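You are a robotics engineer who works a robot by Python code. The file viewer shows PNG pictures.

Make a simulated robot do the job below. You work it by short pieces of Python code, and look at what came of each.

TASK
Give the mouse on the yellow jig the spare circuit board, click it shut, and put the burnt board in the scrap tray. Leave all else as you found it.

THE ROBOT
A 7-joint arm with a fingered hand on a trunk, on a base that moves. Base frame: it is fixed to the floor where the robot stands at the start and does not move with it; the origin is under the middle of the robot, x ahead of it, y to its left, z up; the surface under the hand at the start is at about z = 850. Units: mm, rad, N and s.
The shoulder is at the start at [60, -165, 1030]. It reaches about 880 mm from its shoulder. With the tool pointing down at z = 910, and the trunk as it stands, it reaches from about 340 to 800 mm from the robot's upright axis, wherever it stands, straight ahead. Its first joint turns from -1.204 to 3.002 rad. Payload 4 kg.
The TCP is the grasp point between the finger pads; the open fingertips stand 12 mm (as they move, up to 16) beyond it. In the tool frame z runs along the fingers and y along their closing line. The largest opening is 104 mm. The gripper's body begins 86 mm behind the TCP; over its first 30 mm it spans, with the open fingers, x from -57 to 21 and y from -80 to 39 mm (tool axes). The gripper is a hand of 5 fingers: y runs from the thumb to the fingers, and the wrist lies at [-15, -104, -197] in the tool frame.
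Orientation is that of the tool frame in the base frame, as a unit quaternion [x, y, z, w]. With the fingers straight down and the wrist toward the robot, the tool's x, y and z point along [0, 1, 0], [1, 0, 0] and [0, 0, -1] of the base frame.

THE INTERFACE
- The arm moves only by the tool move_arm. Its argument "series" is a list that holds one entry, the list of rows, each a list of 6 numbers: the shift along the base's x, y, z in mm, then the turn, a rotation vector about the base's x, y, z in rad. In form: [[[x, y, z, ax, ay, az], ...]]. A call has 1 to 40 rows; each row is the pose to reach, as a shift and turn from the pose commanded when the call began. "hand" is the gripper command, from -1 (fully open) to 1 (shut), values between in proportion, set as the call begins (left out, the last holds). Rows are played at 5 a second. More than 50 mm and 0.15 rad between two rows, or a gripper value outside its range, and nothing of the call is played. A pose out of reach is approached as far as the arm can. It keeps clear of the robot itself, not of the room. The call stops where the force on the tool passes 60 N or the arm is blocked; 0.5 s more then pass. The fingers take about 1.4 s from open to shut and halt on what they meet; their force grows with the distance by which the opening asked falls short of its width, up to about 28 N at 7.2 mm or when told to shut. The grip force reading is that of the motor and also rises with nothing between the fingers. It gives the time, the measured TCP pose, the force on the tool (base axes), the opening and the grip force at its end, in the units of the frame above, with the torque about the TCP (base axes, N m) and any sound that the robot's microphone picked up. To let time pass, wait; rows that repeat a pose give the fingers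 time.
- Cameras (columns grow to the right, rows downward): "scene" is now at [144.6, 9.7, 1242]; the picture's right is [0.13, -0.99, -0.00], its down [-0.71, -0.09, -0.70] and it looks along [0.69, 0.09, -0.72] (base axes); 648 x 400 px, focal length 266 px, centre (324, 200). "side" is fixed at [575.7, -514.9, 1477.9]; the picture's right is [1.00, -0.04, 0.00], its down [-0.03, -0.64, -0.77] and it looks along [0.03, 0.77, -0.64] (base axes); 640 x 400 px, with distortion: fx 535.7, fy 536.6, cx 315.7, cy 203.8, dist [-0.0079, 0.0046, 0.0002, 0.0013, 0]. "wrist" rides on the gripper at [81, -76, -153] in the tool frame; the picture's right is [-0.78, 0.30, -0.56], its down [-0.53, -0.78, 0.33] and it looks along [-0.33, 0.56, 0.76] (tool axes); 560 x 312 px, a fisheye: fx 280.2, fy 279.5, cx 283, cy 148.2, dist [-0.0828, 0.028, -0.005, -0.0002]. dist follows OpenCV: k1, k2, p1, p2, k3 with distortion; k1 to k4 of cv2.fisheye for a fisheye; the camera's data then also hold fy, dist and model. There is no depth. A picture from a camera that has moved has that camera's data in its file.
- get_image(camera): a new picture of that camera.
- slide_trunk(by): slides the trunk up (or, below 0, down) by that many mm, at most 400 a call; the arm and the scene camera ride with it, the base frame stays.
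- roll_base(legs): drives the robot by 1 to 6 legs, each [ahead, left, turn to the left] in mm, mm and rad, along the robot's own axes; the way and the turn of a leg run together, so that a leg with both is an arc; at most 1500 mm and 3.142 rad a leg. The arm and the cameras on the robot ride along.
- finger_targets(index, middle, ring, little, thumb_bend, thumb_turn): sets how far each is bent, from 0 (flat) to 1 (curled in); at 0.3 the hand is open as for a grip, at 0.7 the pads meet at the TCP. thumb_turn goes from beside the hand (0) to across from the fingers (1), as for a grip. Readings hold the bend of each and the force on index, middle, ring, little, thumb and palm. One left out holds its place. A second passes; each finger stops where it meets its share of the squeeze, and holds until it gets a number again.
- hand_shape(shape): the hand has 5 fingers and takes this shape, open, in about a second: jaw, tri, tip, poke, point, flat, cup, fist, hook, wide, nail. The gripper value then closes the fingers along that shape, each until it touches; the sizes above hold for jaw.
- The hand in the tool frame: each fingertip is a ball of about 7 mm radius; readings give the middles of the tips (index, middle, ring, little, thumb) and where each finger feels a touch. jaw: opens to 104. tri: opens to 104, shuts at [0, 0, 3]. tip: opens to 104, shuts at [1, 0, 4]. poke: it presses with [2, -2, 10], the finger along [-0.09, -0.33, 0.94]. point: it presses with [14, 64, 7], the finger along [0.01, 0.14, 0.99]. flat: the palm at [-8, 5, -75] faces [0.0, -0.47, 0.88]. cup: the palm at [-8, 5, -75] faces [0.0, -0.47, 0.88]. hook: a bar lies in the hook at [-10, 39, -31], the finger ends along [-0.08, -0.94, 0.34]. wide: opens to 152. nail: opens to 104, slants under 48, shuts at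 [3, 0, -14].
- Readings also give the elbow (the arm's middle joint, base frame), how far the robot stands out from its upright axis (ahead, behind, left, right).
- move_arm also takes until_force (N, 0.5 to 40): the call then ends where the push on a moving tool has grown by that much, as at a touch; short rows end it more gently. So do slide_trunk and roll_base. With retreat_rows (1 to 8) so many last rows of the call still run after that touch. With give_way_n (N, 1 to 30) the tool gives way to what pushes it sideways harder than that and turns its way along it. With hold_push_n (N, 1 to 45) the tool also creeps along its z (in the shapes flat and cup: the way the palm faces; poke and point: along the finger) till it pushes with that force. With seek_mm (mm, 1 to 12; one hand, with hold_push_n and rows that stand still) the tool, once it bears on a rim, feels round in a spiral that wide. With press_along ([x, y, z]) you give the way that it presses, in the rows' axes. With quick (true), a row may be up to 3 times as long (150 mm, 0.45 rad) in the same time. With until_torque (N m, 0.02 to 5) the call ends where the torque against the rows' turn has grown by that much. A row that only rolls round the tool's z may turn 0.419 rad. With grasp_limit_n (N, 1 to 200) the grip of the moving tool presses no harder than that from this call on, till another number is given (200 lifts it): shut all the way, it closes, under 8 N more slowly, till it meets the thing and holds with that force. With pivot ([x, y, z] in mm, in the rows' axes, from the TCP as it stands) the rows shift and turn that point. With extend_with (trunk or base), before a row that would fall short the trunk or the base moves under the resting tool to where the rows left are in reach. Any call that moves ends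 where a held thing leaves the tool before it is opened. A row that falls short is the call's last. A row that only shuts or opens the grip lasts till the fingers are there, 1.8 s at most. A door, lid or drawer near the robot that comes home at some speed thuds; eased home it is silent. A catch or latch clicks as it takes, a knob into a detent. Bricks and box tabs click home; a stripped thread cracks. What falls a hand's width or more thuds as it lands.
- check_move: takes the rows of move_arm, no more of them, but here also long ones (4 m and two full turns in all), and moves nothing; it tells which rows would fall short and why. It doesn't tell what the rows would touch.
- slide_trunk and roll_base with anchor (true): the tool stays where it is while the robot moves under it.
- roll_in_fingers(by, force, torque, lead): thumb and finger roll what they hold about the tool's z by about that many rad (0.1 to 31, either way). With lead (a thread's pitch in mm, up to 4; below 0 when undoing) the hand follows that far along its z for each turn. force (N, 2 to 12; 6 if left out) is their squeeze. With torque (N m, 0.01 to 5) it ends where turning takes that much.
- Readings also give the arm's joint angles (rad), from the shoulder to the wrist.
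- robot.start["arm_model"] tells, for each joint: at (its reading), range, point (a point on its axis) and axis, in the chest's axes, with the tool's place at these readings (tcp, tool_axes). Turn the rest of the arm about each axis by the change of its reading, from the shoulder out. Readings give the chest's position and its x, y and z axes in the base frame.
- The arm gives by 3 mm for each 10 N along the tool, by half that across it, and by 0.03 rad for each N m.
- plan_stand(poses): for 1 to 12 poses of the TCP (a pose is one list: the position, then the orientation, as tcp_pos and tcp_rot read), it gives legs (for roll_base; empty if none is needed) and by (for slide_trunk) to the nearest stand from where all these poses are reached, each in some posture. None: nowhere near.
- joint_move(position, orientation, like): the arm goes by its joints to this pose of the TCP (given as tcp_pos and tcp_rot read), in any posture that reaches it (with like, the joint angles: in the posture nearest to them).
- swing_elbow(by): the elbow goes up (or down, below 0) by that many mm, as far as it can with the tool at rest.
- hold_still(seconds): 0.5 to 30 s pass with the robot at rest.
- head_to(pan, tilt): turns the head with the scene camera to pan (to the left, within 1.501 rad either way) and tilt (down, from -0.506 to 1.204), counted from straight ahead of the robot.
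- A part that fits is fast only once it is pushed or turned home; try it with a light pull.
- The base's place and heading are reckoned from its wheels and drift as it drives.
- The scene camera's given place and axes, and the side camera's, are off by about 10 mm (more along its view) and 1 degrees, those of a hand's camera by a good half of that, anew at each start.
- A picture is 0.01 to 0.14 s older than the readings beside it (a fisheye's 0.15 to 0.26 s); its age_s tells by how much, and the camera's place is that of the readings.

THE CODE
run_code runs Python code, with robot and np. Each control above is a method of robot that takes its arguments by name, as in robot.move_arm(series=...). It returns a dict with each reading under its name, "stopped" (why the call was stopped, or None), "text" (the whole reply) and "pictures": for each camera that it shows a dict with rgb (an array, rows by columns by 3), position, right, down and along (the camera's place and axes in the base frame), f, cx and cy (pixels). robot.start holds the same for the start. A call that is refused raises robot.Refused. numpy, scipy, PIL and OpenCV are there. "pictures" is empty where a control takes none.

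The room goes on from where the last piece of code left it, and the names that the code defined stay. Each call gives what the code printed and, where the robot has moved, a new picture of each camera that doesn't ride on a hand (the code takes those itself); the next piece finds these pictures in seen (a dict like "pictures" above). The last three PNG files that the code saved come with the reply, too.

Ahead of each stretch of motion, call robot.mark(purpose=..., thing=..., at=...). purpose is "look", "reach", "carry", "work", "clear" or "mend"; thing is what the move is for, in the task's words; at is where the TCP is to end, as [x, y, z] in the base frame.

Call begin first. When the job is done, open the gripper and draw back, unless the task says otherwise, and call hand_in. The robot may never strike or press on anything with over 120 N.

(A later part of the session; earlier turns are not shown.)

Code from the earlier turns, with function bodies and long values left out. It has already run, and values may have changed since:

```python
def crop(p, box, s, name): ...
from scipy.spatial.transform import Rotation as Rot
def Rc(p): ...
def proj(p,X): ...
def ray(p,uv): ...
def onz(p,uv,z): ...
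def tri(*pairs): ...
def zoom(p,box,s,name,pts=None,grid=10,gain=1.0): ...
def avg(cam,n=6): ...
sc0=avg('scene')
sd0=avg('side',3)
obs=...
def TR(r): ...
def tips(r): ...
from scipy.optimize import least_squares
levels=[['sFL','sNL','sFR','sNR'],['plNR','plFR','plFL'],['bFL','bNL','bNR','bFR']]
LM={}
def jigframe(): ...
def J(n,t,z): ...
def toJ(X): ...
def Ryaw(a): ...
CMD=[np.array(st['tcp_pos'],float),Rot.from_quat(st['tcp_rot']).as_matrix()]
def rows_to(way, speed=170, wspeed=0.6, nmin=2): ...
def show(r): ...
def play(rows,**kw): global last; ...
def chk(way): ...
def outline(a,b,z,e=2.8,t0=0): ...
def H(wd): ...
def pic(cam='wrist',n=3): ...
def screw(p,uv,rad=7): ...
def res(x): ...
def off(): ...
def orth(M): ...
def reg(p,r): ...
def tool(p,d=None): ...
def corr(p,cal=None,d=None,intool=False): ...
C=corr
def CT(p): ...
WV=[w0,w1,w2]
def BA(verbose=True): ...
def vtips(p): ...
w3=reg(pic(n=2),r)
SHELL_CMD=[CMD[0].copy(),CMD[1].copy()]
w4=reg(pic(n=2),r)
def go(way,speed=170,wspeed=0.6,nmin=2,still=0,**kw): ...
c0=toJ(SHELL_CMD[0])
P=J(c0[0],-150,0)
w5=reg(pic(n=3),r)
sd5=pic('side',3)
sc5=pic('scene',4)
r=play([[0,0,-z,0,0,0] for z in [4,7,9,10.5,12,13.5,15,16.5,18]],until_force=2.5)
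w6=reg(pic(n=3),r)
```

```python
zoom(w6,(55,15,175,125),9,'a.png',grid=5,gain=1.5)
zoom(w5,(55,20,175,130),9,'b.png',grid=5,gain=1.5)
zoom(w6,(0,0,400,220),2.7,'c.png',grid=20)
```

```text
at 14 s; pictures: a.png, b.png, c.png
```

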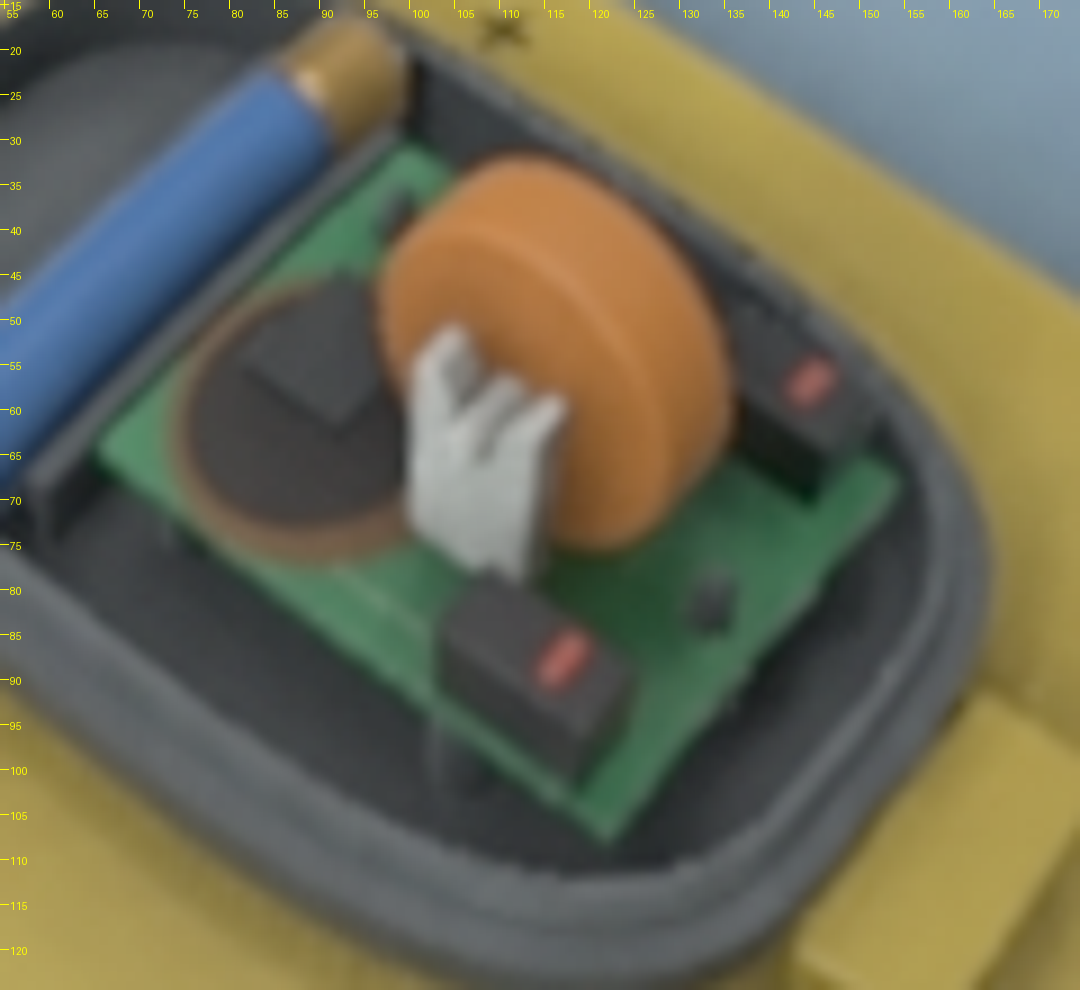

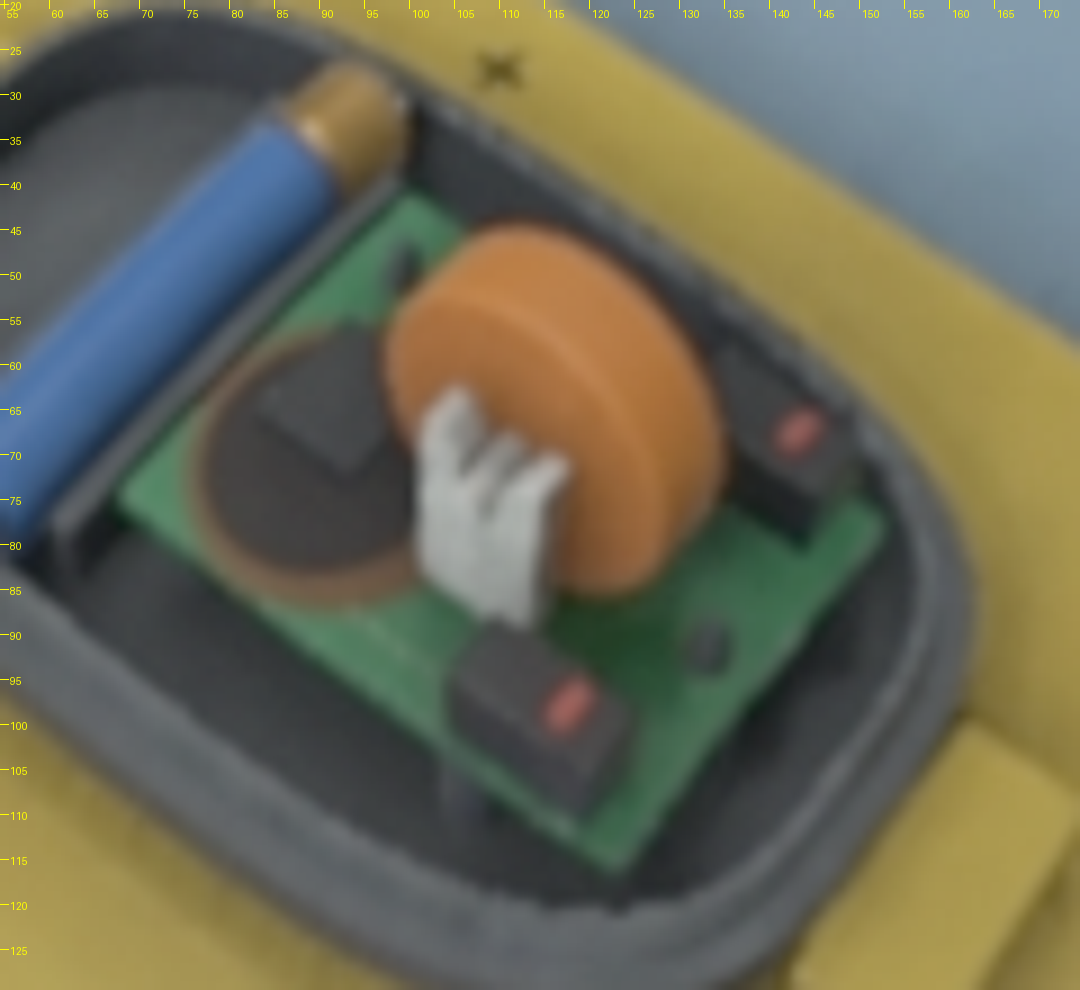

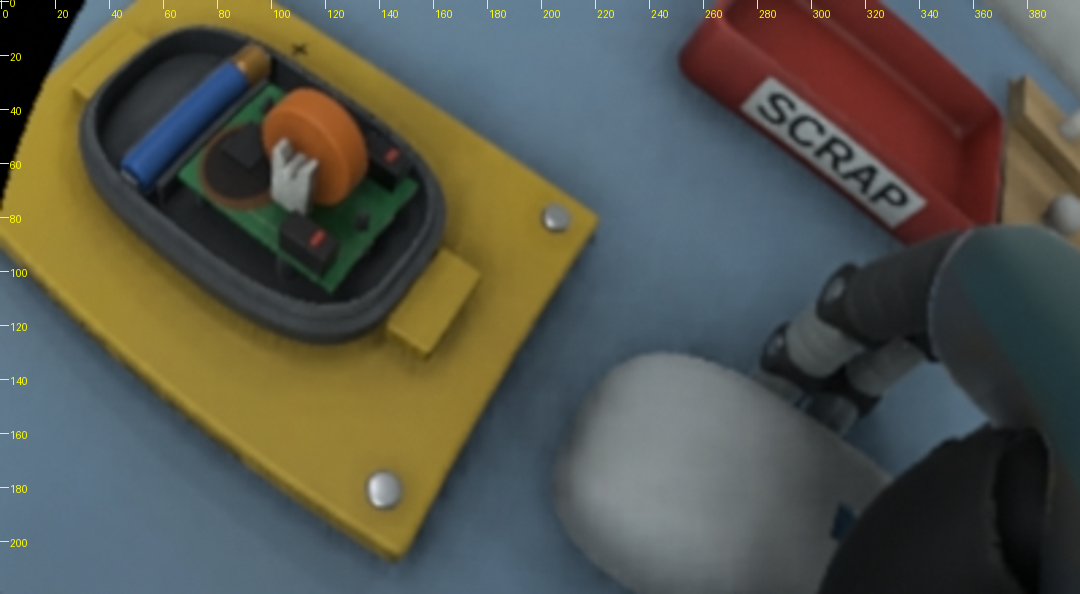

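```python
for p,L in [(w5,[('sFR',(202,88),8),('sNR',(142,185.3),9)]),(w6,[('sFR',(205.3,80.3),8),('sNR',(141.7,181),9.5)]),(w4,[('sFL',(203,109.3),8),('sNL',(151.3,200),9),('sNR',(314,279),7)])]:
    for k,uv0,rad in L:
        uv=screw(p,uv0,rad); print(k,uv); obs[k].append((p,uv))
WV+= [w4,w5,w6]
def redspot(p,uv,rad=4):
    a=p['rgb'].astype(float); u,v=uv; U,V=np.meshgrid(np.arange(a.shape[1]),np.arange(a.shape[0]))
    for it in range(3):
        m=np.hypot(U-u,V-v)<=rad; y=(a[...,0]-a[...,1])*m; wt=np.clip(y-0.35*y.max(),0,None)
        u=(U*wt).sum()/wt.sum(); v=(V*wt).sum()/wt.sum()
    return (round(u,2),round(v,2))
obs['oNB']=[(w6,(65.3,64.2)),(w5,(67.5,74.3)),(sd5,(218.8,320.5))]
obs['oFB']=[(w6,(99.8,30)),(w5,(100,40.5)),(sd5,(240.7,327.7))]
obs['oNF']=[(w6,(122,107)),(w5,(122.7,115.5)),(sd5,(202.5,348.8))]
obs['oFF']=[(w6,(154.5,67.5)),(w5,(153,77.5)),(sd5,(224.7,356.3))]
obs['rN']=[(p,redspot(p,uv,rd)) for p,uv,rd in[(w6,(117,87.7),5),(w5,(117.8,97.8),5),(sd5,(206.7,341.9),3)]]
obs['rF']=[(p,redspot(p,uv,rd)) for p,uv,rd in[(w6,(144.6,56.8),5),(w5,(143.2,67.4),5),(sd5,(224.2,347.6),3)]]
obs['cross']=[(w6,(110.5,17.7)),(w5,(110.1,27.3)),(sd5,(259.5,331.9))]
obs['pegF']=[(w6,(133.8,79.3)),(w5,(133.3,90)),(sd5,(215.2,349.2))]
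obs['pegB']=[(w6,(99,37)),(w5,(99.3,48)),(sd5,(234.5,328.3))]
levels.append(['oNB','oFB','oNF','oFF'])
BA(); JC,JA=jigframe(); print(JC,np.degrees(JA))
for k in LM: print(k,toJ(LM[k]))
```

```text
sFR (np.float64(202.22), np.float64(88.03))
sNR (np.float64(141.91), np.float64(185.61))
sFR (np.float64(205.71), np.float64(80.09))
sNR (np.float64(141.74), np.float64(180.92))
sFL (np.float64(202.96), np.float64(109.17))
sNL (np.float64(151.33), np.float64(200.22))
sNR (np.float64(314.71), np.float64(279.36))
sFL sc [ 0.1 -0.1]; sFL si [ 0.2 -0.1]; sFL wr [-0.1 -0. ]; sFL wr [-0.1  0.2]; sFL wr [-0.1  0. ]; sFL wr [ 0.1 -0. ]; sFL wr [0.1 0. ]; -> [536.8 -10.  864.6]
sNL sc [-0.  -0.2]; sNL si [ 0.1 -0. ]; sNL wr [ 0.1 -0. ]; sNL wr [ 0.1 -0.1]; sNL wr [-0.1  0. ]; sNL wr [-0.1  0.1]; -> [462.2  19.2 864.6]
sFR sc [-0.1  0. ]; sFR si [ 0.1 -0. ]; sFR wr [ 0. -0.]; sFR wr [0.  0.1]; sFR wr [-0.1 -0.1]; -> [ 485.4 -140.3  864.7]
sNR sc [ 0.1 -0. ]; sNR si [-0.2 -0.1]; sNR wr [0.  0.1]; sNR wr [-0.1 -0. ]; sNR wr [0. 0.]; sNR wr [ 0.1 -0.1]; sNR wr [-0.1 -0.2]; -> [ 411.2 -111.2  864.6]
stand sc [0.4 0.2]; stand wr [ 0.2 -0.1]; stand si [-0.3  0. ]; stand wr [ 0.1 -0.4]; stand wr [-0.3  0.2]; -> [639.5  57.8 852.6]
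plNR sc [-0.2  0.2]; plNR si [0.2 0.1]; plNR wr [-0.   0.1]; -> [765.5 123.9 854. ]
plFR sc [-0.2  0.2]; plFR si [-0.  -0.3]; plFR wr [0.3 0.1]; -> [835.4  97.6 853.9]
plFL si [-0.1 -0.1]; plFL wr [0.1 0. ]; -> [867.8 180.6 853.9]
slotB sc [-0.3  0. ]; slotB si [-0.1  0.2]; slotB wr [-0.2  0.3]; slotB wr [ 0.2 -0.3]; -> [471.2 -67.8 900.3]
slotF sc [-0.2  0.4]; slotF si [-0.1 -0.1]; slotF wr [ 0.1 -0.2]; -> [462.4 -91.1 896.9]
bFL si [0.  0.3]; bFL wr [-0.1 -0.2]; -> [843.4 171.7 863. ]
bNL si [0.1 0.3]; bNL wr [-0.2 -0.1]; -> [815.  182.9 863. ]
bNR si [ 0.  -0.1]; bNR wr [0.  0.1]; -> [797.8 138.9 862.9]
bFR si [ 0.  -0.6]; bFR wr [0.2 0.3]; -> [826.  127.7 862.9]
standN sc [-0.5  0.2]; standN wr [0.3 0.3]; standN wr [-0.  -0.3]; -> [471.7 151.6 855.1]
rib sc [ 0.2 -0.2]; rib si [-0.1  0.2]; rib wr [-0.2 -0.2]; -> [671.4 135.6 852.2]
oNB wr [-0.2 -0.1]; oNB wr [-0.1 -0. ]; oNB si [0.1 1. ]; -> [461.8 -47.5 877.7]
oFB wr [ 0.  -0.1]; oFB wr [ 0.1 -0.1]; oFB si [-0.3 -0.1]; -> [492.3 -59.  877.5]
oNF wr [ 0.  -0.2]; oNF wr [-0.1  0.3]; oNF si [0.2 0.3]; -> [444.3 -91.9 877.7]
oFF wr [0.1 0.1]; oFF wr [ 0.  -0.1]; oFF si [-0.1 -0.3]; -> [ 474.3 -103.8  877.5]
rN wr [0. 0.]; rN wr [-0.1 -0. ]; rN si [-0.   0.1]; -> [450.3 -86.7 885.3]
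rF wr [-0.  0.]; rF wr [0. 0.]; rF si [ 0.  -0.1]; -> [474.  -96.  885.2]
cross wr [-0.  0.]; cross wr [ 0.  -0.1]; cross si [-0.  0.]; -> [517.7 -57.4 864.1]
pegF wr [-0.   0.4]; pegF wr [ 0.  -0.4]; pegF si [-0.  -0.1]; -> [461.3 -94.  879.5]
pegB wr [-0.1  0.2]; pegB wr [ 0.1 -0.2]; pegB si [-0.1  0.1]; -> [484.6 -61.7 879.7]
tip sc [-0.3  0.4]; tip sc [ 0.7 -0.3]; tip sc [-0.1 -0.1]; tip wr [1.6 0.3]; tip wr [0.9 0.5]; tip wr [0.1 0.1]; tip wr [0.7 1.6]; tip si [0.1 0.1]; tip si [-0.2  0.3]; tip wr [-0.1 -0.4]; tip wr [0.1 0.6]; tip wr [ 0.4 -0.7]; tip wr [-1.  -0.9]; tip wr [-0.2 -0.4]; tip wr [-0.1  0.7]; 
{'scene': (array([ -1.1, -14.5, -18.8]), array([ 0.02, -0.34, -1.08])), 'side': (array([-3.9, -2. , -7. ]), array([ 0.16, -0.31,  0.07])), 'wrist': (array([3.3, 4.6, 3.3]), array([ 0.21,  0.11, -0.33]))} 28.54672064379389
view [-0.01 -0.21 -0.08] [-0.02 -0.    0.01] cmd-true [0.05 1.21 0.38]
view [-0.01 -0.74  0.5 ] [ 0.01 -0.01 -0.02] cmd-true [1.26 0.17 1.54]
view [-0.69  0.11  6.48] [-0.01  0.04  0.02] cmd-true [ 2.02 -0.98 -6.38]
view [-0.24  0.31  0.  ] [ 0.01 -0.02 -0.02] cmd-true [ 2.37 -1.61  0.73]
view [-0.22  0.23 -0.96] [ 0.   -0.01  0.04] cmd-true [ 1.72 -0.12  1.43]
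view [ 0.06 -0.98  0.95] [ 0.03 -0.01 -0.04] cmd-true [ 1.08 -1.36  1.48]
view [ 0.5   0.68 -0.3 ] [-0.01  0.    0.02] cmd-true [-0.61 -0.68  1.79]
[473.89 -60.58 864.63] -21.42243714362546
sFL [ 40.08  70.08 864.64]
sNL [-40.02  69.99 864.59]
sFR [ 39.84 -70.03 864.72]
sNR [-39.89 -70.04 864.59]
stand [110.93 170.67 852.56]
plNR [204.08 278.24 854.  ]
plFR [278.73 279.23 853.93]
plFL [278.57 368.39 853.94]
slotB [  0.15  -7.66 900.33]
slotF [  0.44 -32.57 896.93]
bFL [259.12 351.21 862.95]
bNL [228.62 351.2  862.96]
bNR [228.67 303.95 862.92]
bFR [259.06 303.88 862.87]
standN [-79.54 196.75 855.06]
rib [112.24 254.81 852.18]
oNB [-16.02   7.79 877.66]
oFB [ 16.55   8.23 877.49]
oNF [-16.1  -39.92 877.65]
oFF [ 16.2  -40.11 877.54]
rN [-12.48 -32.9  885.28]
rF [ 13.03 -32.9  885.22]
cross [ 39.66  18.94 864.08]
pegF [  0.43 -35.68 879.49]
pegB [ 10.33   2.89 879.73]
at 14 s; pictures: none, as the robot has not moved
```

```python
def onn(p,uv,n):
    d=ray(p,uv); o=np.array(p['position']); nv=np.array([np.cos(JA),np.sin(JA),0])
    return o+d*(n-toJ(o)[0])/(d@nv)
nearf=[(w6,[(96.8,48),(101,42),(106,40),(112,42),(118,47),(123,54),(127,63),(127.5,71),(125,74.5),(121,75.5),(116.5,74),(98,56)]),(sd5,[(212.8,338),(213.6,333),(216,328),(213.7,341.5)])]
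farf=[(w6,[(105,34.5),(111,32),(118,33.3),(125,39),(131,47),(135,56),(135.8,61)]),(sd5,[(225.3,329),(224,326),(219.5,344.3),(221.5,342)])]
def resw(x):
    r=[]
    for L,n in[(nearf,x[3]-x[4]),(farf,x[3]+x[4])]:
        for p,U in L:
            for uv in U:
                q=toJ(onn(C(p),uv,n)); r.append((np.hypot(q[1]-x[0],q[2]-x[1])-x[2])*(1 if p is w6 else 0.15))
    return np.r_[r,x[3]/0.2,(x[0]+20)/0.3]
s=least_squares(resw,[-20,890,12,0,3.5]); print(s.x,s.fun)
wx=s.x
def circ(n,t,z,rr): return np.array([J(n,t+rr*np.cos(a),z+rr*np.sin(a)) for a in np.linspace(0,2*np.pi,40)])
Wp=np.vstack([circ(-wx[4],wx[0],wx[1],wx[2]),circ(wx[4],wx[0],wx[1],wx[2])])
zoom(sd5,(195,310,250,365),16,'a.png',grid=5,gain=1.4,pts=proj(C(sd5),Wp))
zoom(w6,(85,25,150,95),14,'b.png',grid=5,gain=1.4,pts=proj(C(w6),Wp))
for nm,uv in [('fork bot back',(100.3,72.5)),('fork bot front',(112.5,80)),('switch bot front near',(117.5,101)),('switch bot back near',(103.5,90))]: print(nm,toJ(onz(C(w6),uv,877.6)))
for n in(-6.5,-7.5):
  for nm,uv in [('fork tip back',(101.5,54)),('fork tip front',(114,61.5)),('axle',(108.5,59)),('slot bottom',(108,65.5))]: print(n,nm,toJ(onn(C(w6),uv,n)))
for nm,uv in [('switch top front near',(118.5,96)),('switch top back near',(103.3,84))]: print(nm,toJ(onn(C(w6),uv,-15.5)))
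print('chair',onz(C(sd0),(98,162),0),onz(C(sd0),(64,215),0))
```

```text
[-20.04 890.7   12.25   0.     3.19] [-0.34 -0.97 -0.06  0.25  0.09 -0.33 -0.25  0.18  0.27  0.18 -0.48  0.04  0.02  0.19  0.09 -0.19  0.69  0.31  0.4  -0.22 -0.43  0.1   0.58 -0.11  0.03  0.02
 -0.06  0.01 -0.13]
fork bot back [ -6.97 -15.3  877.6 ]
fork bot front [ -6.32 -24.79 877.6 ]
switch bot front near [-14.85 -35.63 877.6 ]
switch bot back near [-14.43 -24.53 877.6 ]
-6.5 fork tip back [ -6.5  -15.06 893.82]
-6.5 fork tip front [ -6.5  -24.57 894.86]
-6.5 axle [ -6.5  -20.53 893.78]
-6.5 slot bottom [ -6.5  -20.6  888.12]
-7.5 fork tip back [ -7.5  -15.91 895.49]
-7.5 fork tip front [ -7.5  -25.29 896.52]
-7.5 axle [ -7.5  -21.3  895.45]
-7.5 slot bottom [ -7.5  -21.38 889.88]
switch top front near [-15.5  -36.36 884.62]
switch top back near [-15.5  -25.11 885.6 ]
chair [-353.77 1594.36    0.  ] [-396.66 1215.66    0.  ]
at 14 s; pictures: a.png, b.png
```

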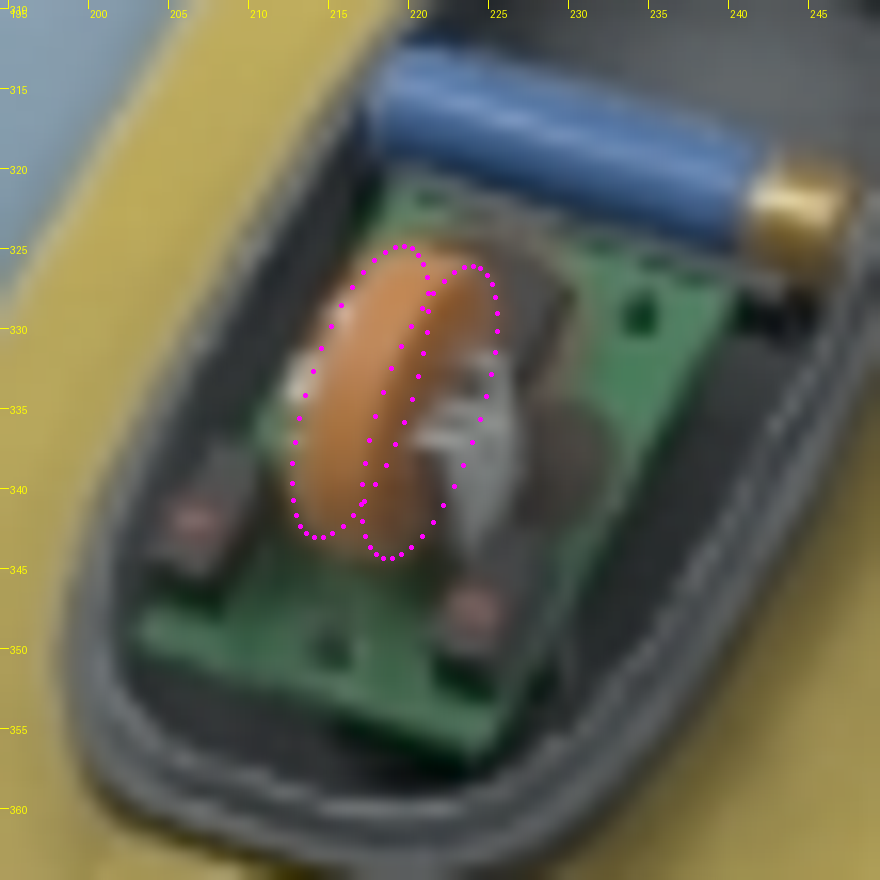

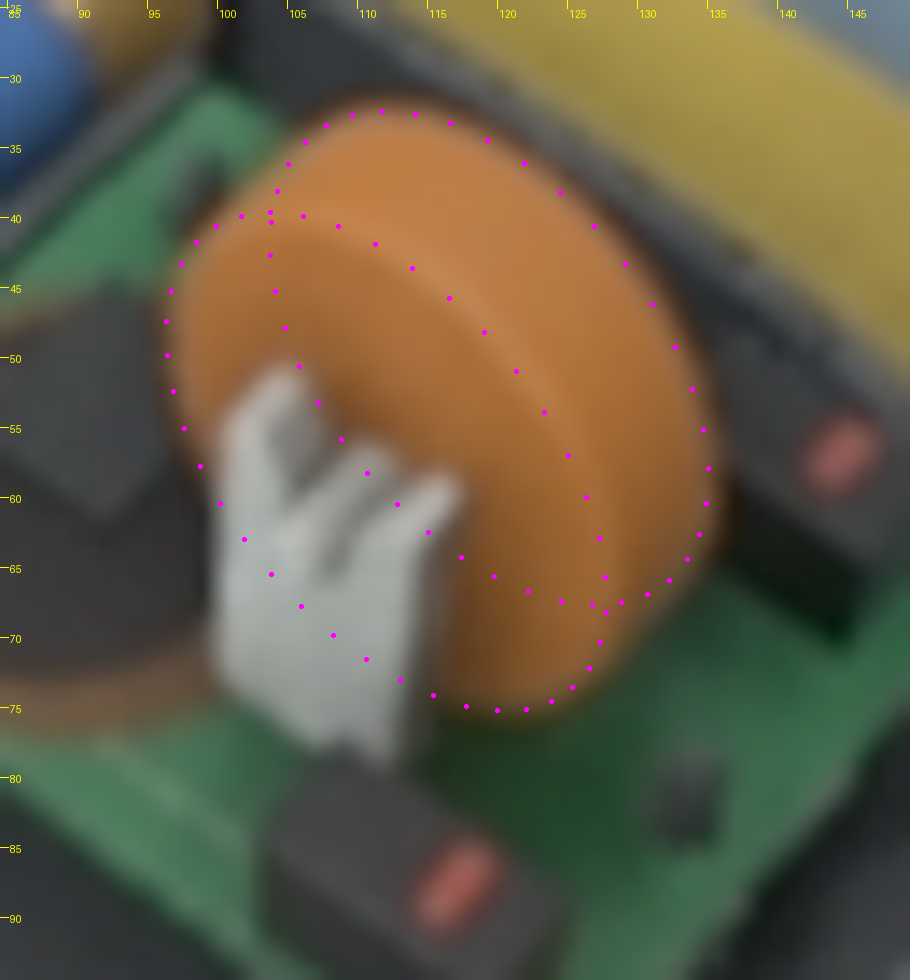

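```python
CMD[0]=tool(w6)[0].copy(); CMD[1]=Ryaw(JA+np.radians(-0.15))
SHELL_PARK=toJ(CMD[0]); print(SHELL_PARK)
robot.mark(purpose='clear',thing='top shell of the mouse',at=J(0,-150,900).round(0).tolist())
r=play([[0]*6]*2,hand=H(78))
w7=reg(pic(n=2),r)
robot.mark(purpose='reach',thing='scroll wheel',at=J(0,-20,904).round(0).tolist())
r=go([(J(SHELL_PARK[0],SHELL_PARK[1],900),None),(J(0,-110,935),None),(J(0,-21,938),Ryaw(JA))],speed=150)
r=robot.hand_shape(shape='tip'); show(r); last=r; print(r['fingertips'])
w8=reg(pic(n=3),r)
zoom(w7,(160,100,360,280),5,'a.png',grid=20)
zoom(w8,(100,60,380,312),3.8,'b.png',grid=20,pts=np.vstack([proj(C(w8),[LM[k] for k in ['sFL','sNL','sFR','sNR','rN','rF','pegB','cross']]),proj(C(w8),vtips(w8))]))
```

```text
[  -0.   -150.    861.01]
t 15.8 stop None | tcp [ 418.6 -200.9  863. ] J [  -0.22 -150.82  863.  ] rot [ 0.    0.   -0.18] F [-0.1, 0.5, 1.1] M [0.03, 0.03, 0.01] w 79.2 gf 0.1 ff [0.0, 0.1, 0.0, 0.0, 0.1, 0.0] elbow [204.0, -471.9, 1050.3] q [1.738, 1.192, -1.616, 2.464, 1.049, -1.637, 1.62]
   mean force [0.09, 0.15, 0.19]
   joints allow a turn about the tool's z of [1.396, -4.363]
t 17.9 stop None | tcp [465.4 -80.6 939. ] J [ -0.6  -21.74 939.  ] rot [-0.06  0.09 -0.18] F [0.8, 0.2, -0.3] M [0.02, -0.01, -0.01] w 79.2 gf 0.1 ff [0.1, 0.1, 0.1, 0.0, 0.1, 0.1] elbow [316.0, -371.7, 1112.6] q [1.88, 0.709, -1.522, 2.189, 1.274, -1.806, 1.775]
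   joints allow a turn about the tool's z of [1.92, -4.363]
t 18.8 stop None | tcp [465.7 -80.6 939.1] J [ -0.32 -21.63 939.1 ] rot [ 0.    0.   -0.09] F [-0.1, 0.3, 0.0] M [0.0, 0.01, -0.01] w 95.3 gf 0.0 ff [0.0, 0.1, 0.0, 0.1, 0.0, 0.0] elbow [317.9, -373.2, 1108.3] q [1.88, 0.709, -1.522, 2.189, 1.272, -1.805, 1.775]
[[-0.6, 54.9, 3.3], [-9.5, -2.6, -45.4], [-25.0, -6.4, -56.3], [-36.0, -7.5, -62.4], [0.3, -59.5, 1.6]]
at 20 s; pictures: scene, side, a.png, b.png
```

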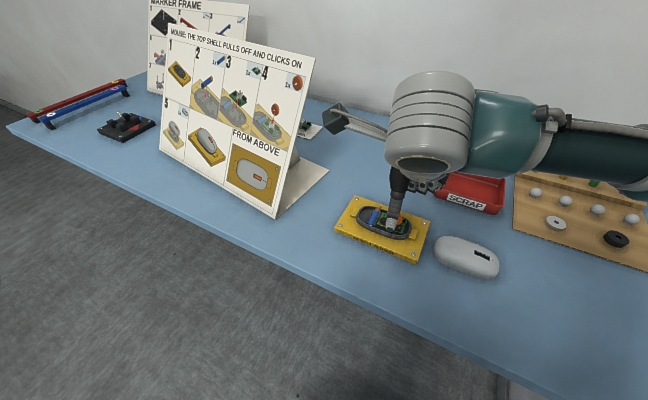

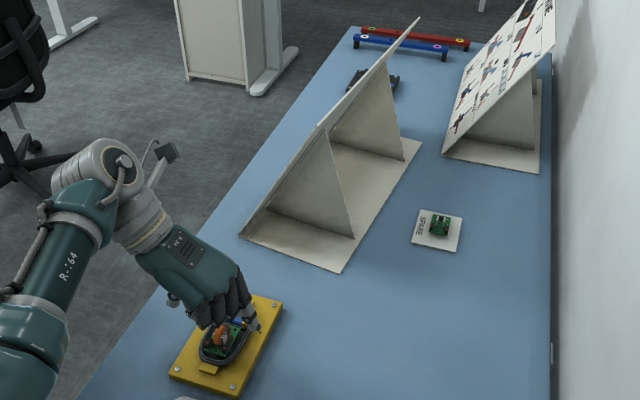

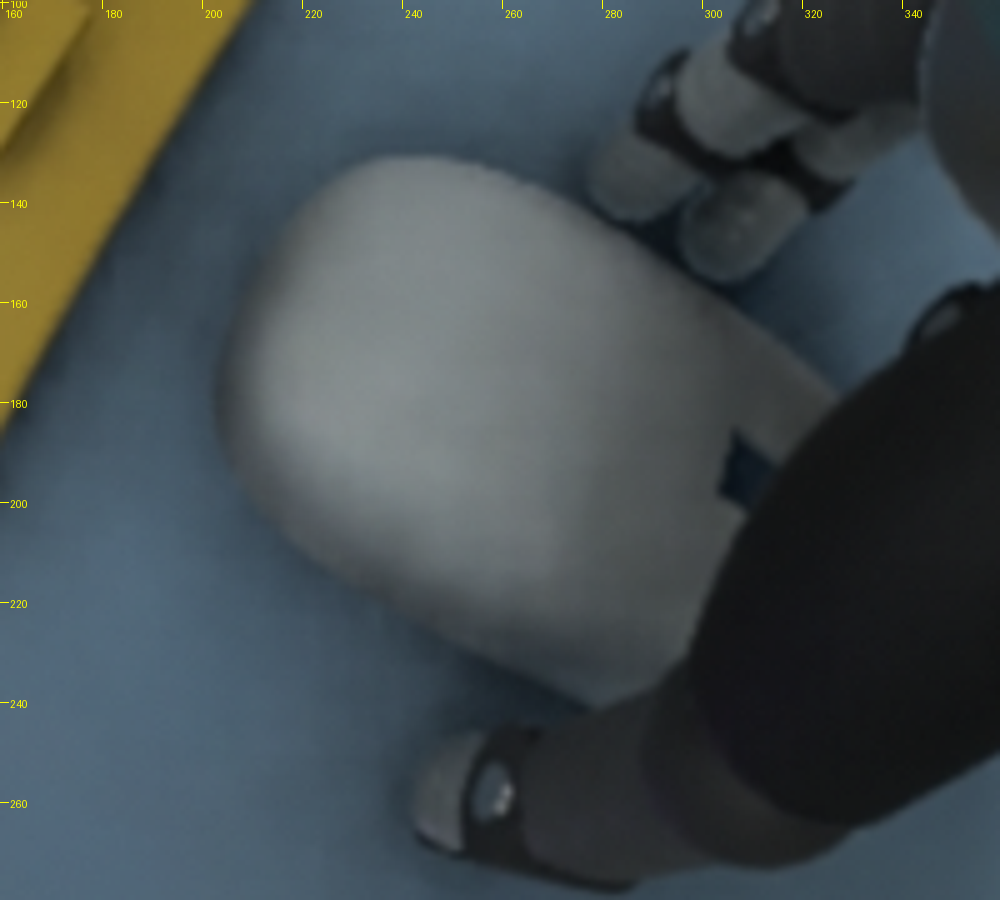

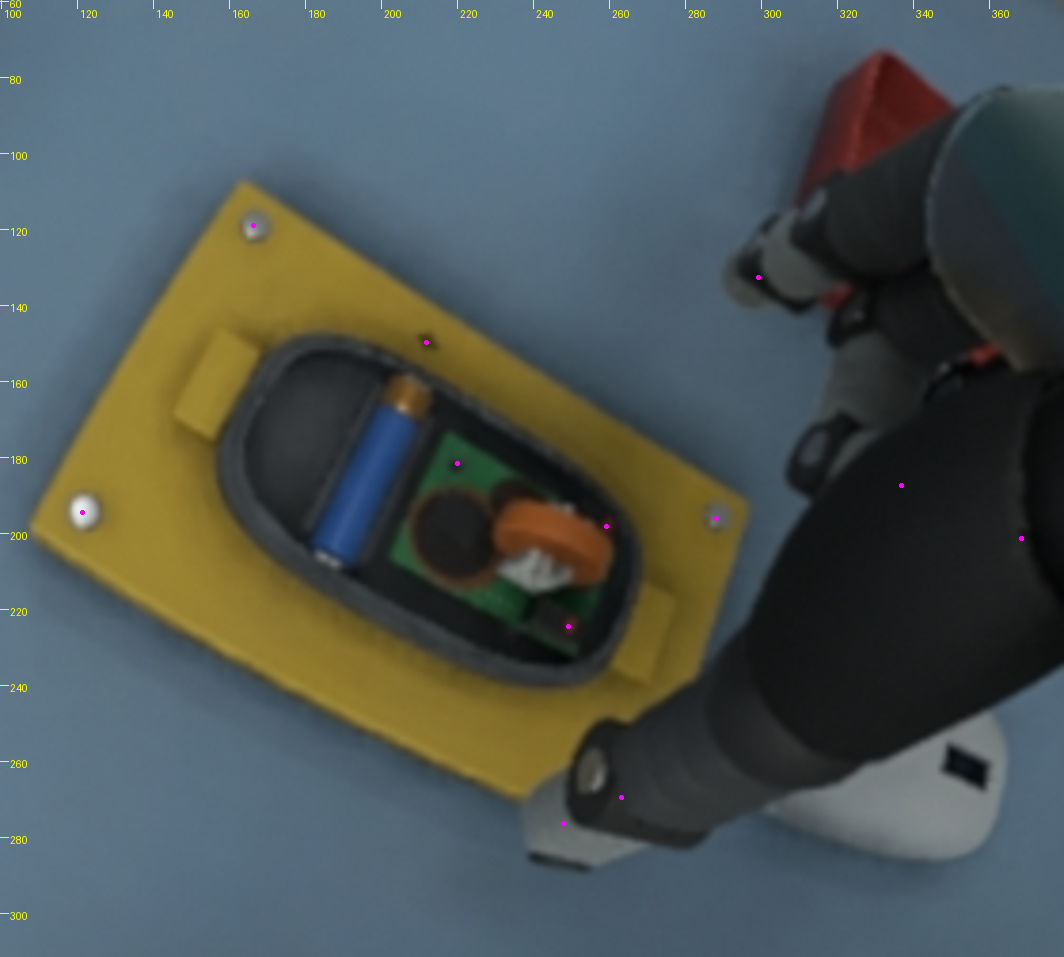

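```python
def locate(p,extra=(),keys=('sFL','sNL','sFR','sNR'),sp=3.0,sr=0.002):
    O=[]
    for k in keys:
        uv=proj(C(p),LM[k])[0]; dist=np.linalg.norm(C(p)['position']-LM[k]); rad=280*3.6/dist+2.5
        if not(rad<uv[0]<560-rad and rad<uv[1]<312-rad): continue
        a=p['rgb'].astype(float); ring=[a[int(round(uv[1]+(rad)*np.sin(x))).__index__() if int(round(uv[1]+rad*np.sin(x)))<312 else 311,min(559,int(round(uv[0]+rad*np.cos(x))))] for x in np.linspace(0,6.28,12)]
        if np.mean([(c[0]-c[2])/(c[0]+c[2]+1)>0.25 for c in ring])<0.8: continue
        O.append((k,screw(p,uv,rad)))
    O+=list(extra)
    def f(d):
        q=corr(p,None,d); return np.r_[np.concatenate([(proj(q,LM[k])[0]-uv)/0.25 for k,uv in O]),d[:3]/sp,d[3:]/sr]
    s=least_squares(f,p['d'],x_scale=[1,1,1,.002,.002,.002]); p['d']=s.x; p['O']=O
    t,R=tool(p); print('located',[k for k,_ in O],'res',(s.fun[:2*len(O)]*.25).round(1),'d',s.x[:3],'J',toJ(t),'rot',np.degrees(Rot.from_matrix(R@Ryaw(JA).T).as_rotvec()),'cmd-true',p['cmd']-t)
    return t,R
t,R=locate(w8,[('rN',redspot(w8,(249.5,224.5),3))])
CMD[0]=t.copy()
r=go([(J(0,-21,904.5),None)],speed=70,still=1,hand=H(22))
print(r['fingertips'])
w9=reg(pic(n=3),r); t,R=locate(w9); print(toJ(vtips(w9))[[0,4]])
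sd9=pic('side',2)
zoom(w9,(220,140,340,260),8,'a.png',grid=10,gain=1.4,pts=np.vstack([proj(C(w9),Wp[::2]),proj(C(w9),vtips(w9)[[0,4]])]))
zoom(sd9,(190,295,265,375),12,'b.png',grid=5,gain=1.3,pts=proj(C(sd9),vtips(w9)[[0,4]]))
```

```text
located ['sFL', 'sNL', 'sFR', 'rN'] res [-0.1 -0.1  0.   0.1  0.   0.2 -0.  -0.2] d [-0.29  0.55 -0.11] J [ -0.65 -22.17 939.25] rot [-0.02  0.06 -0.16] cmd-true [ 1.03  0.85 -1.25]
t 23.7 stop None | tcp [466.7 -78.8 904.3] J [ -0.04 -19.59 904.3 ] rot [ 0.03  0.16 -0.09] F [0.5, 0.5, -0.1] M [0.01, -0.01, -0.02] w 29.9 gf 0.1 ff [0.1, 0.0, 0.1, 0.0, 0.0, 0.0] elbow [326.3, -373.1, 1091.3] q [1.812, 0.707, -1.567, 2.217, 1.187, -1.775, 1.815]
   joints allow a turn about the tool's z of [1.396, -4.538]
[[-0.1, 21.5, 3.6], [-8.5, -4.0, -46.5], [-25.0, -6.4, -56.3], [-36.0, -7.5, -62.4], [-0.3, -23.1, 3.4]]
located ['sFL', 'sNL', 'sNR'] res [ 0.1 -0.  -0.1  0.  -0.  -0. ] d [-0.11 -0.11 -0.42] J [ -0.13 -19.44 903.65] rot [ 0.    0.08 -0.09] cmd-true [-0.45 -1.49  0.85]
[[ 21.37 -19.58 900.02]
 [-23.23 -19.71 900.28]]
at 24 s; pictures: scene, side, a.png, b.png
```

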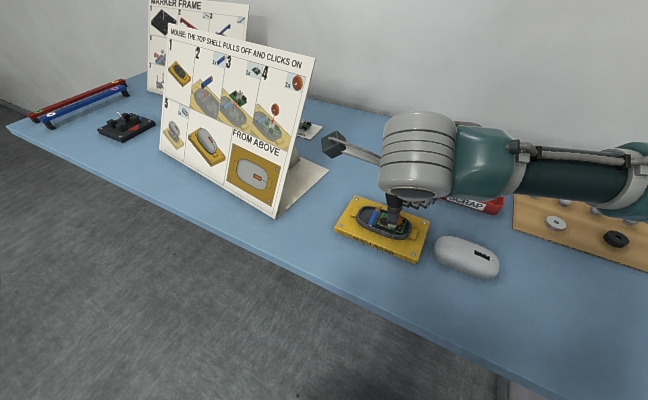

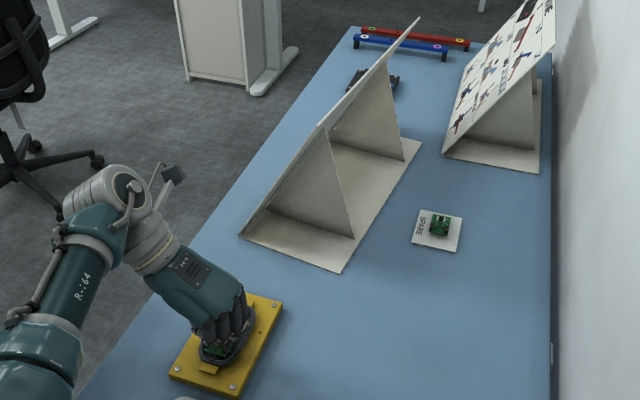

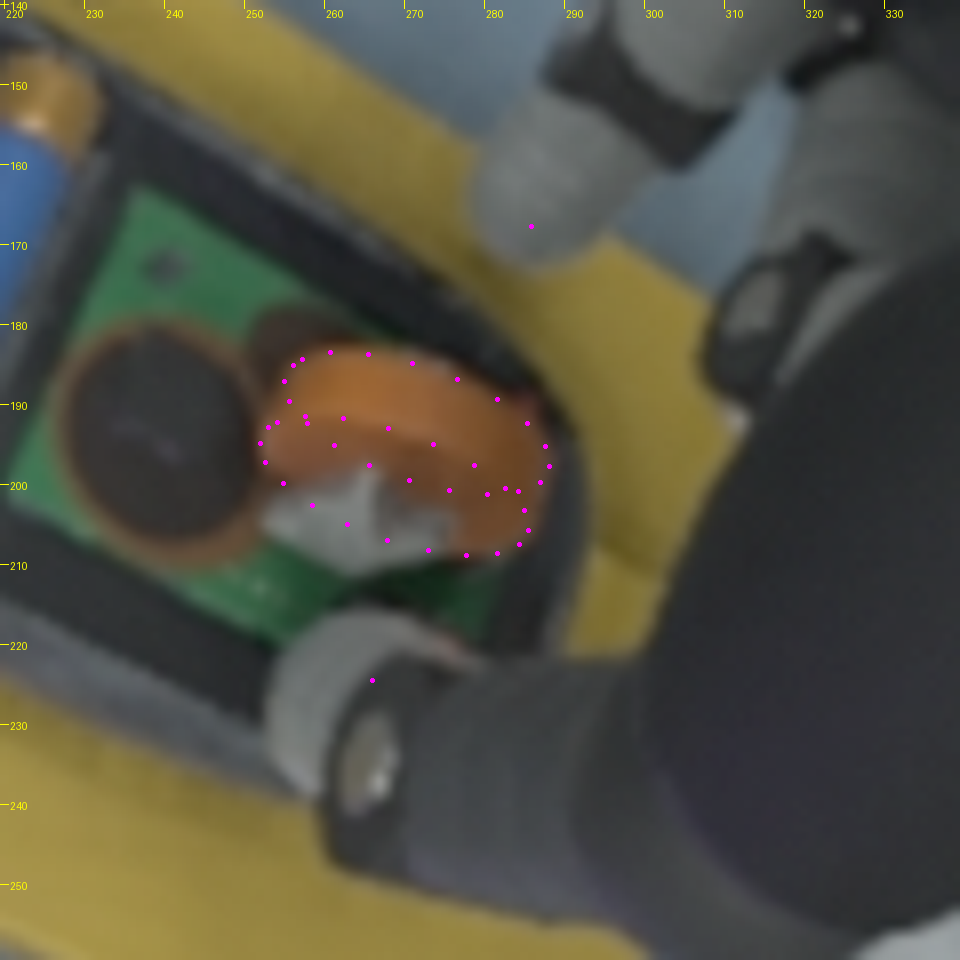

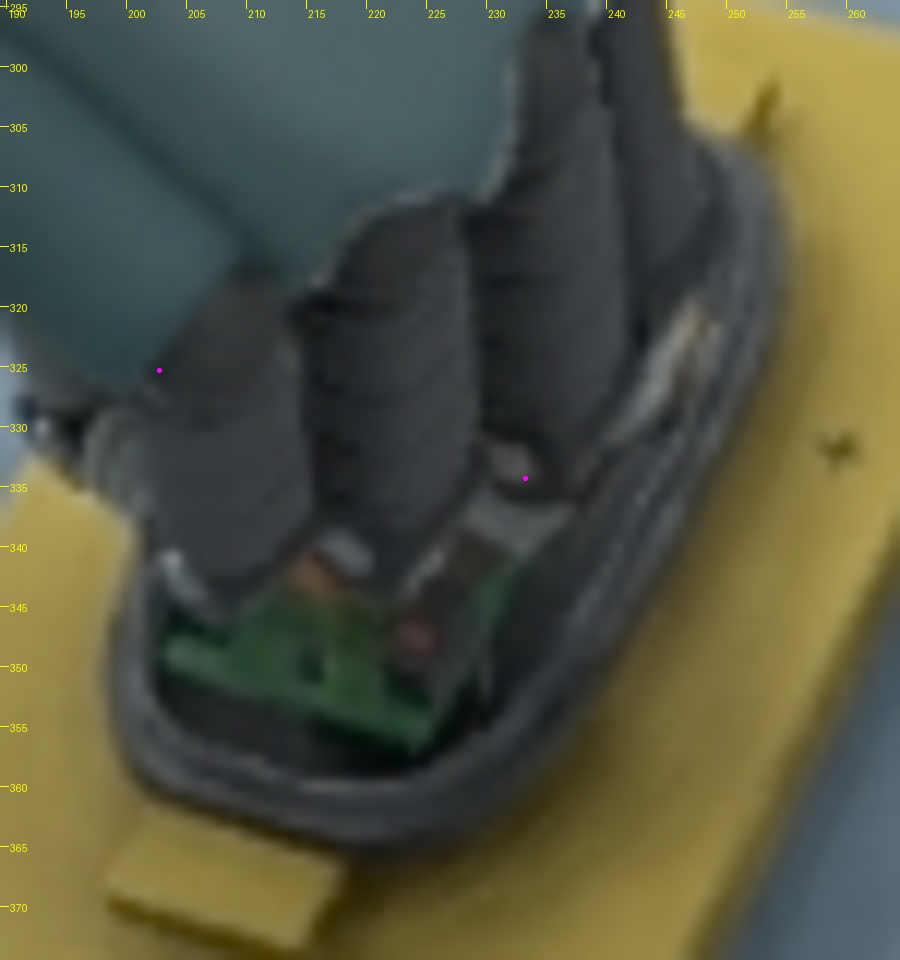

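```python
CMD[0]=t.copy()
r=play([[0]*6]*3,hand=1.0,grasp_limit_n=12)
print(r['fingertips'])
w10=reg(pic(n=3),r); t,R=locate(w10); print(toJ(vtips(w10))[[0,4]])
zoom(w10,(220,140,340,260),8,'a.png',grid=10,gain=1.4,pts=np.vstack([proj(C(w10),Wp[::2]),proj(C(w10),vtips(w10)[[0,4]])]))
```

```text
t 25.9 stop None | tcp [466.8 -79.2 904.8] J [  0.2  -19.92 904.8 ] rot [ 0.    0.   -0.18] F [0.8, -0.2, 0.4] M [-0.01, -0.05, -0.01] w 1.0 gf 5.2 ff [6.0, 0.1, 0.0, 0.0, 4.8, 0.0] elbow [324.3, -368.8, 1090.5] q [1.812, 0.709, -1.566, 2.217, 1.189, -1.777, 1.815]
   mean force [0.34, -0.32, 0.49]
   touch [[1.0, 1.9, 4.7], None, None, None, [0.0, -4.8, 2.9]]
   joints allow a turn about the tool's z of [1.396, -4.538]
[[1.2, 7.6, 3.8], [-8.9, -3.2, -55.2], [-23.6, -7.1, -63.4], [-36.0, -8.2, -68.4], [-0.6, -9.7, 2.6]]
located ['sFL', 'sNL', 'sNR'] res [ 0.1 -0.  -0.1  0.1  0.  -0.1] d [-0.18 -0.06 -0.32] J [  0.08 -19.79 904.3 ] rot [-0.03 -0.01 -0.09] cmd-true [-0.06  0.39 -0.65]
[[  7.68 -18.6  900.51]
 [ -9.62 -20.37 901.7 ]]
at 26 s; pictures: scene, side, a.png
```

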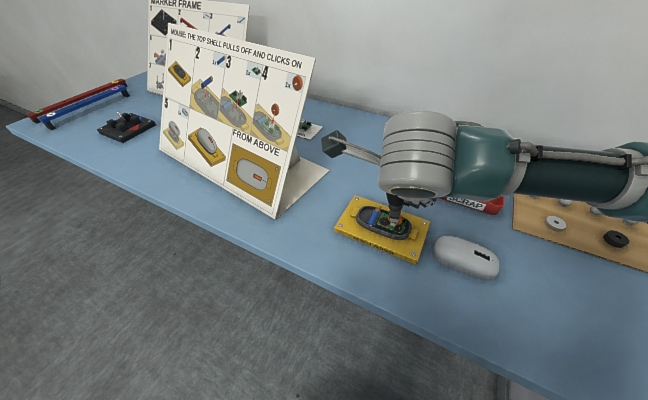

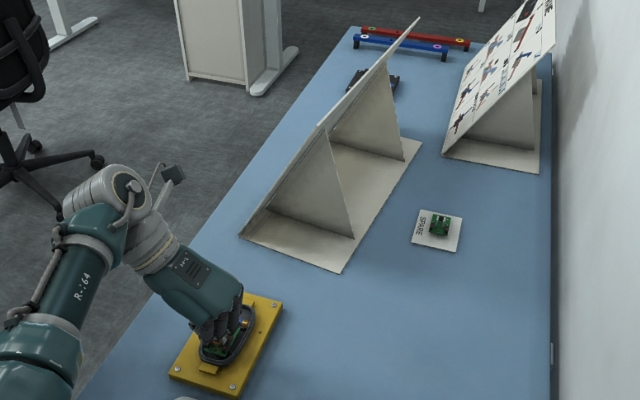

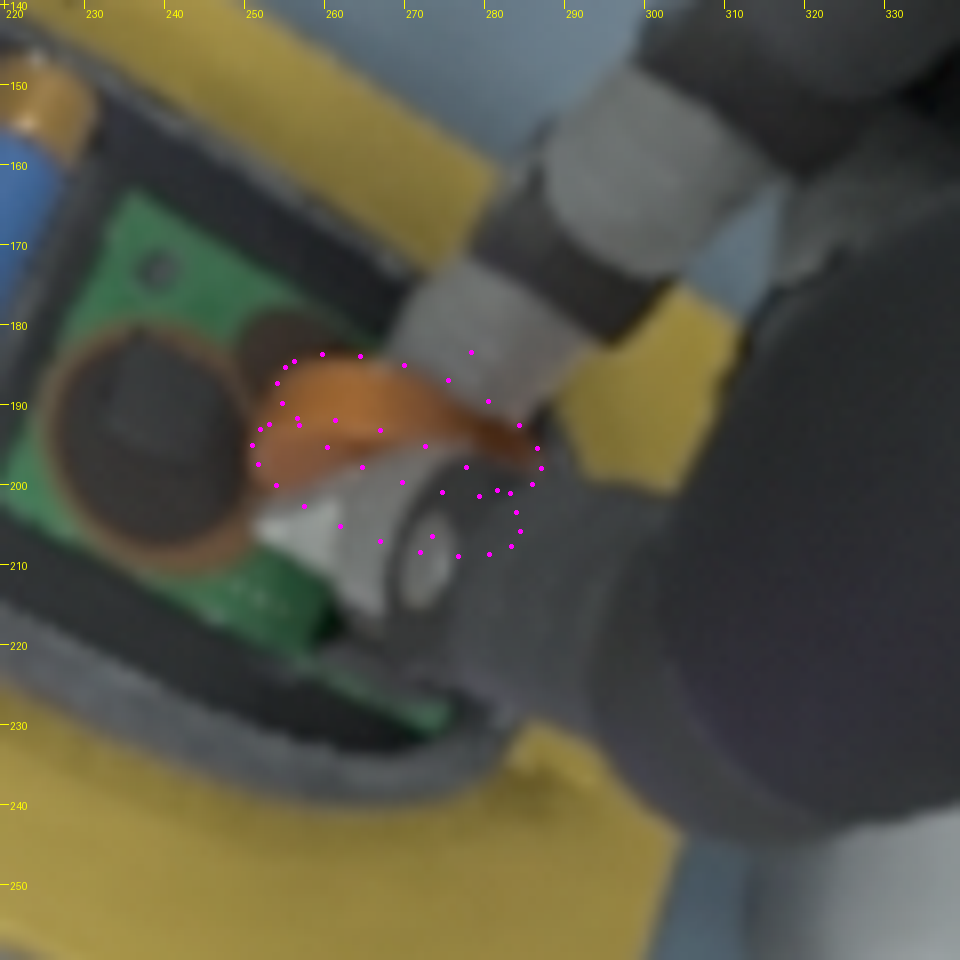

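```python
WHEEL_POSE=(t.copy(),R.copy())
robot.mark(purpose='work',thing='scroll wheel',at=J(0,-20,915).round(0).tolist())
r=play([[0,0,z,0,0,0] for z in [0.3,1,2,3,4.5,6,8,10,10]])
print(r['fingertips'])
w11=reg(pic(n=3),r); t,R=locate(w11); print(toJ(vtips(w11))[[0,4]])
zoom(w11,(220,140,340,260),8,'a.png',grid=10,gain=1.4,pts=np.vstack([proj(C(w11),Wp[::2]+[0,0,10]),proj(C(w11),vtips(w11)[[0,4]])]))
```

```text
t 27.8 stop None | tcp [468.3 -78.8 914.6] J [  1.45 -19.   914.6 ] rot [ 0.    0.   -0.18] F [0.6, 0.6, -0.6] M [0.0, 0.0, -0.03] w 1.0 gf 5.6 ff [4.9, 0.1, 0.0, 0.0, 4.9, 0.0] elbow [324.9, -367.6, 1093.9] q [1.826, 0.709, -1.55, 2.206, 1.21, -1.785, 1.799]
   touch [[1.9, 1.3, 4.6], None, None, None, [-0.5, -5.6, 2.9]]
   joints allow a turn about the tool's z of [1.92, -4.363]
[[1.2, 7.6, 3.8], [-8.3, -2.0, -57.9], [-25.1, -4.3, -65.2], [-36.7, -5.1, -70.3], [-0.6, -9.7, 2.6]]
located ['sFL', 'sNL', 'sNR'] res [ 0.  -0.  -0.1  0.1 -0.  -0.1] d [ 0.1  -0.2  -2.08] J [  1.2  -19.76 912.28] rot [-0.04  0.05 -0.15] cmd-true [-1.12  0.77  1.37]
[[  8.8  -18.58 908.48]
 [ -8.51 -20.33 909.69]]
at 28 s; pictures: scene, side, a.png
```

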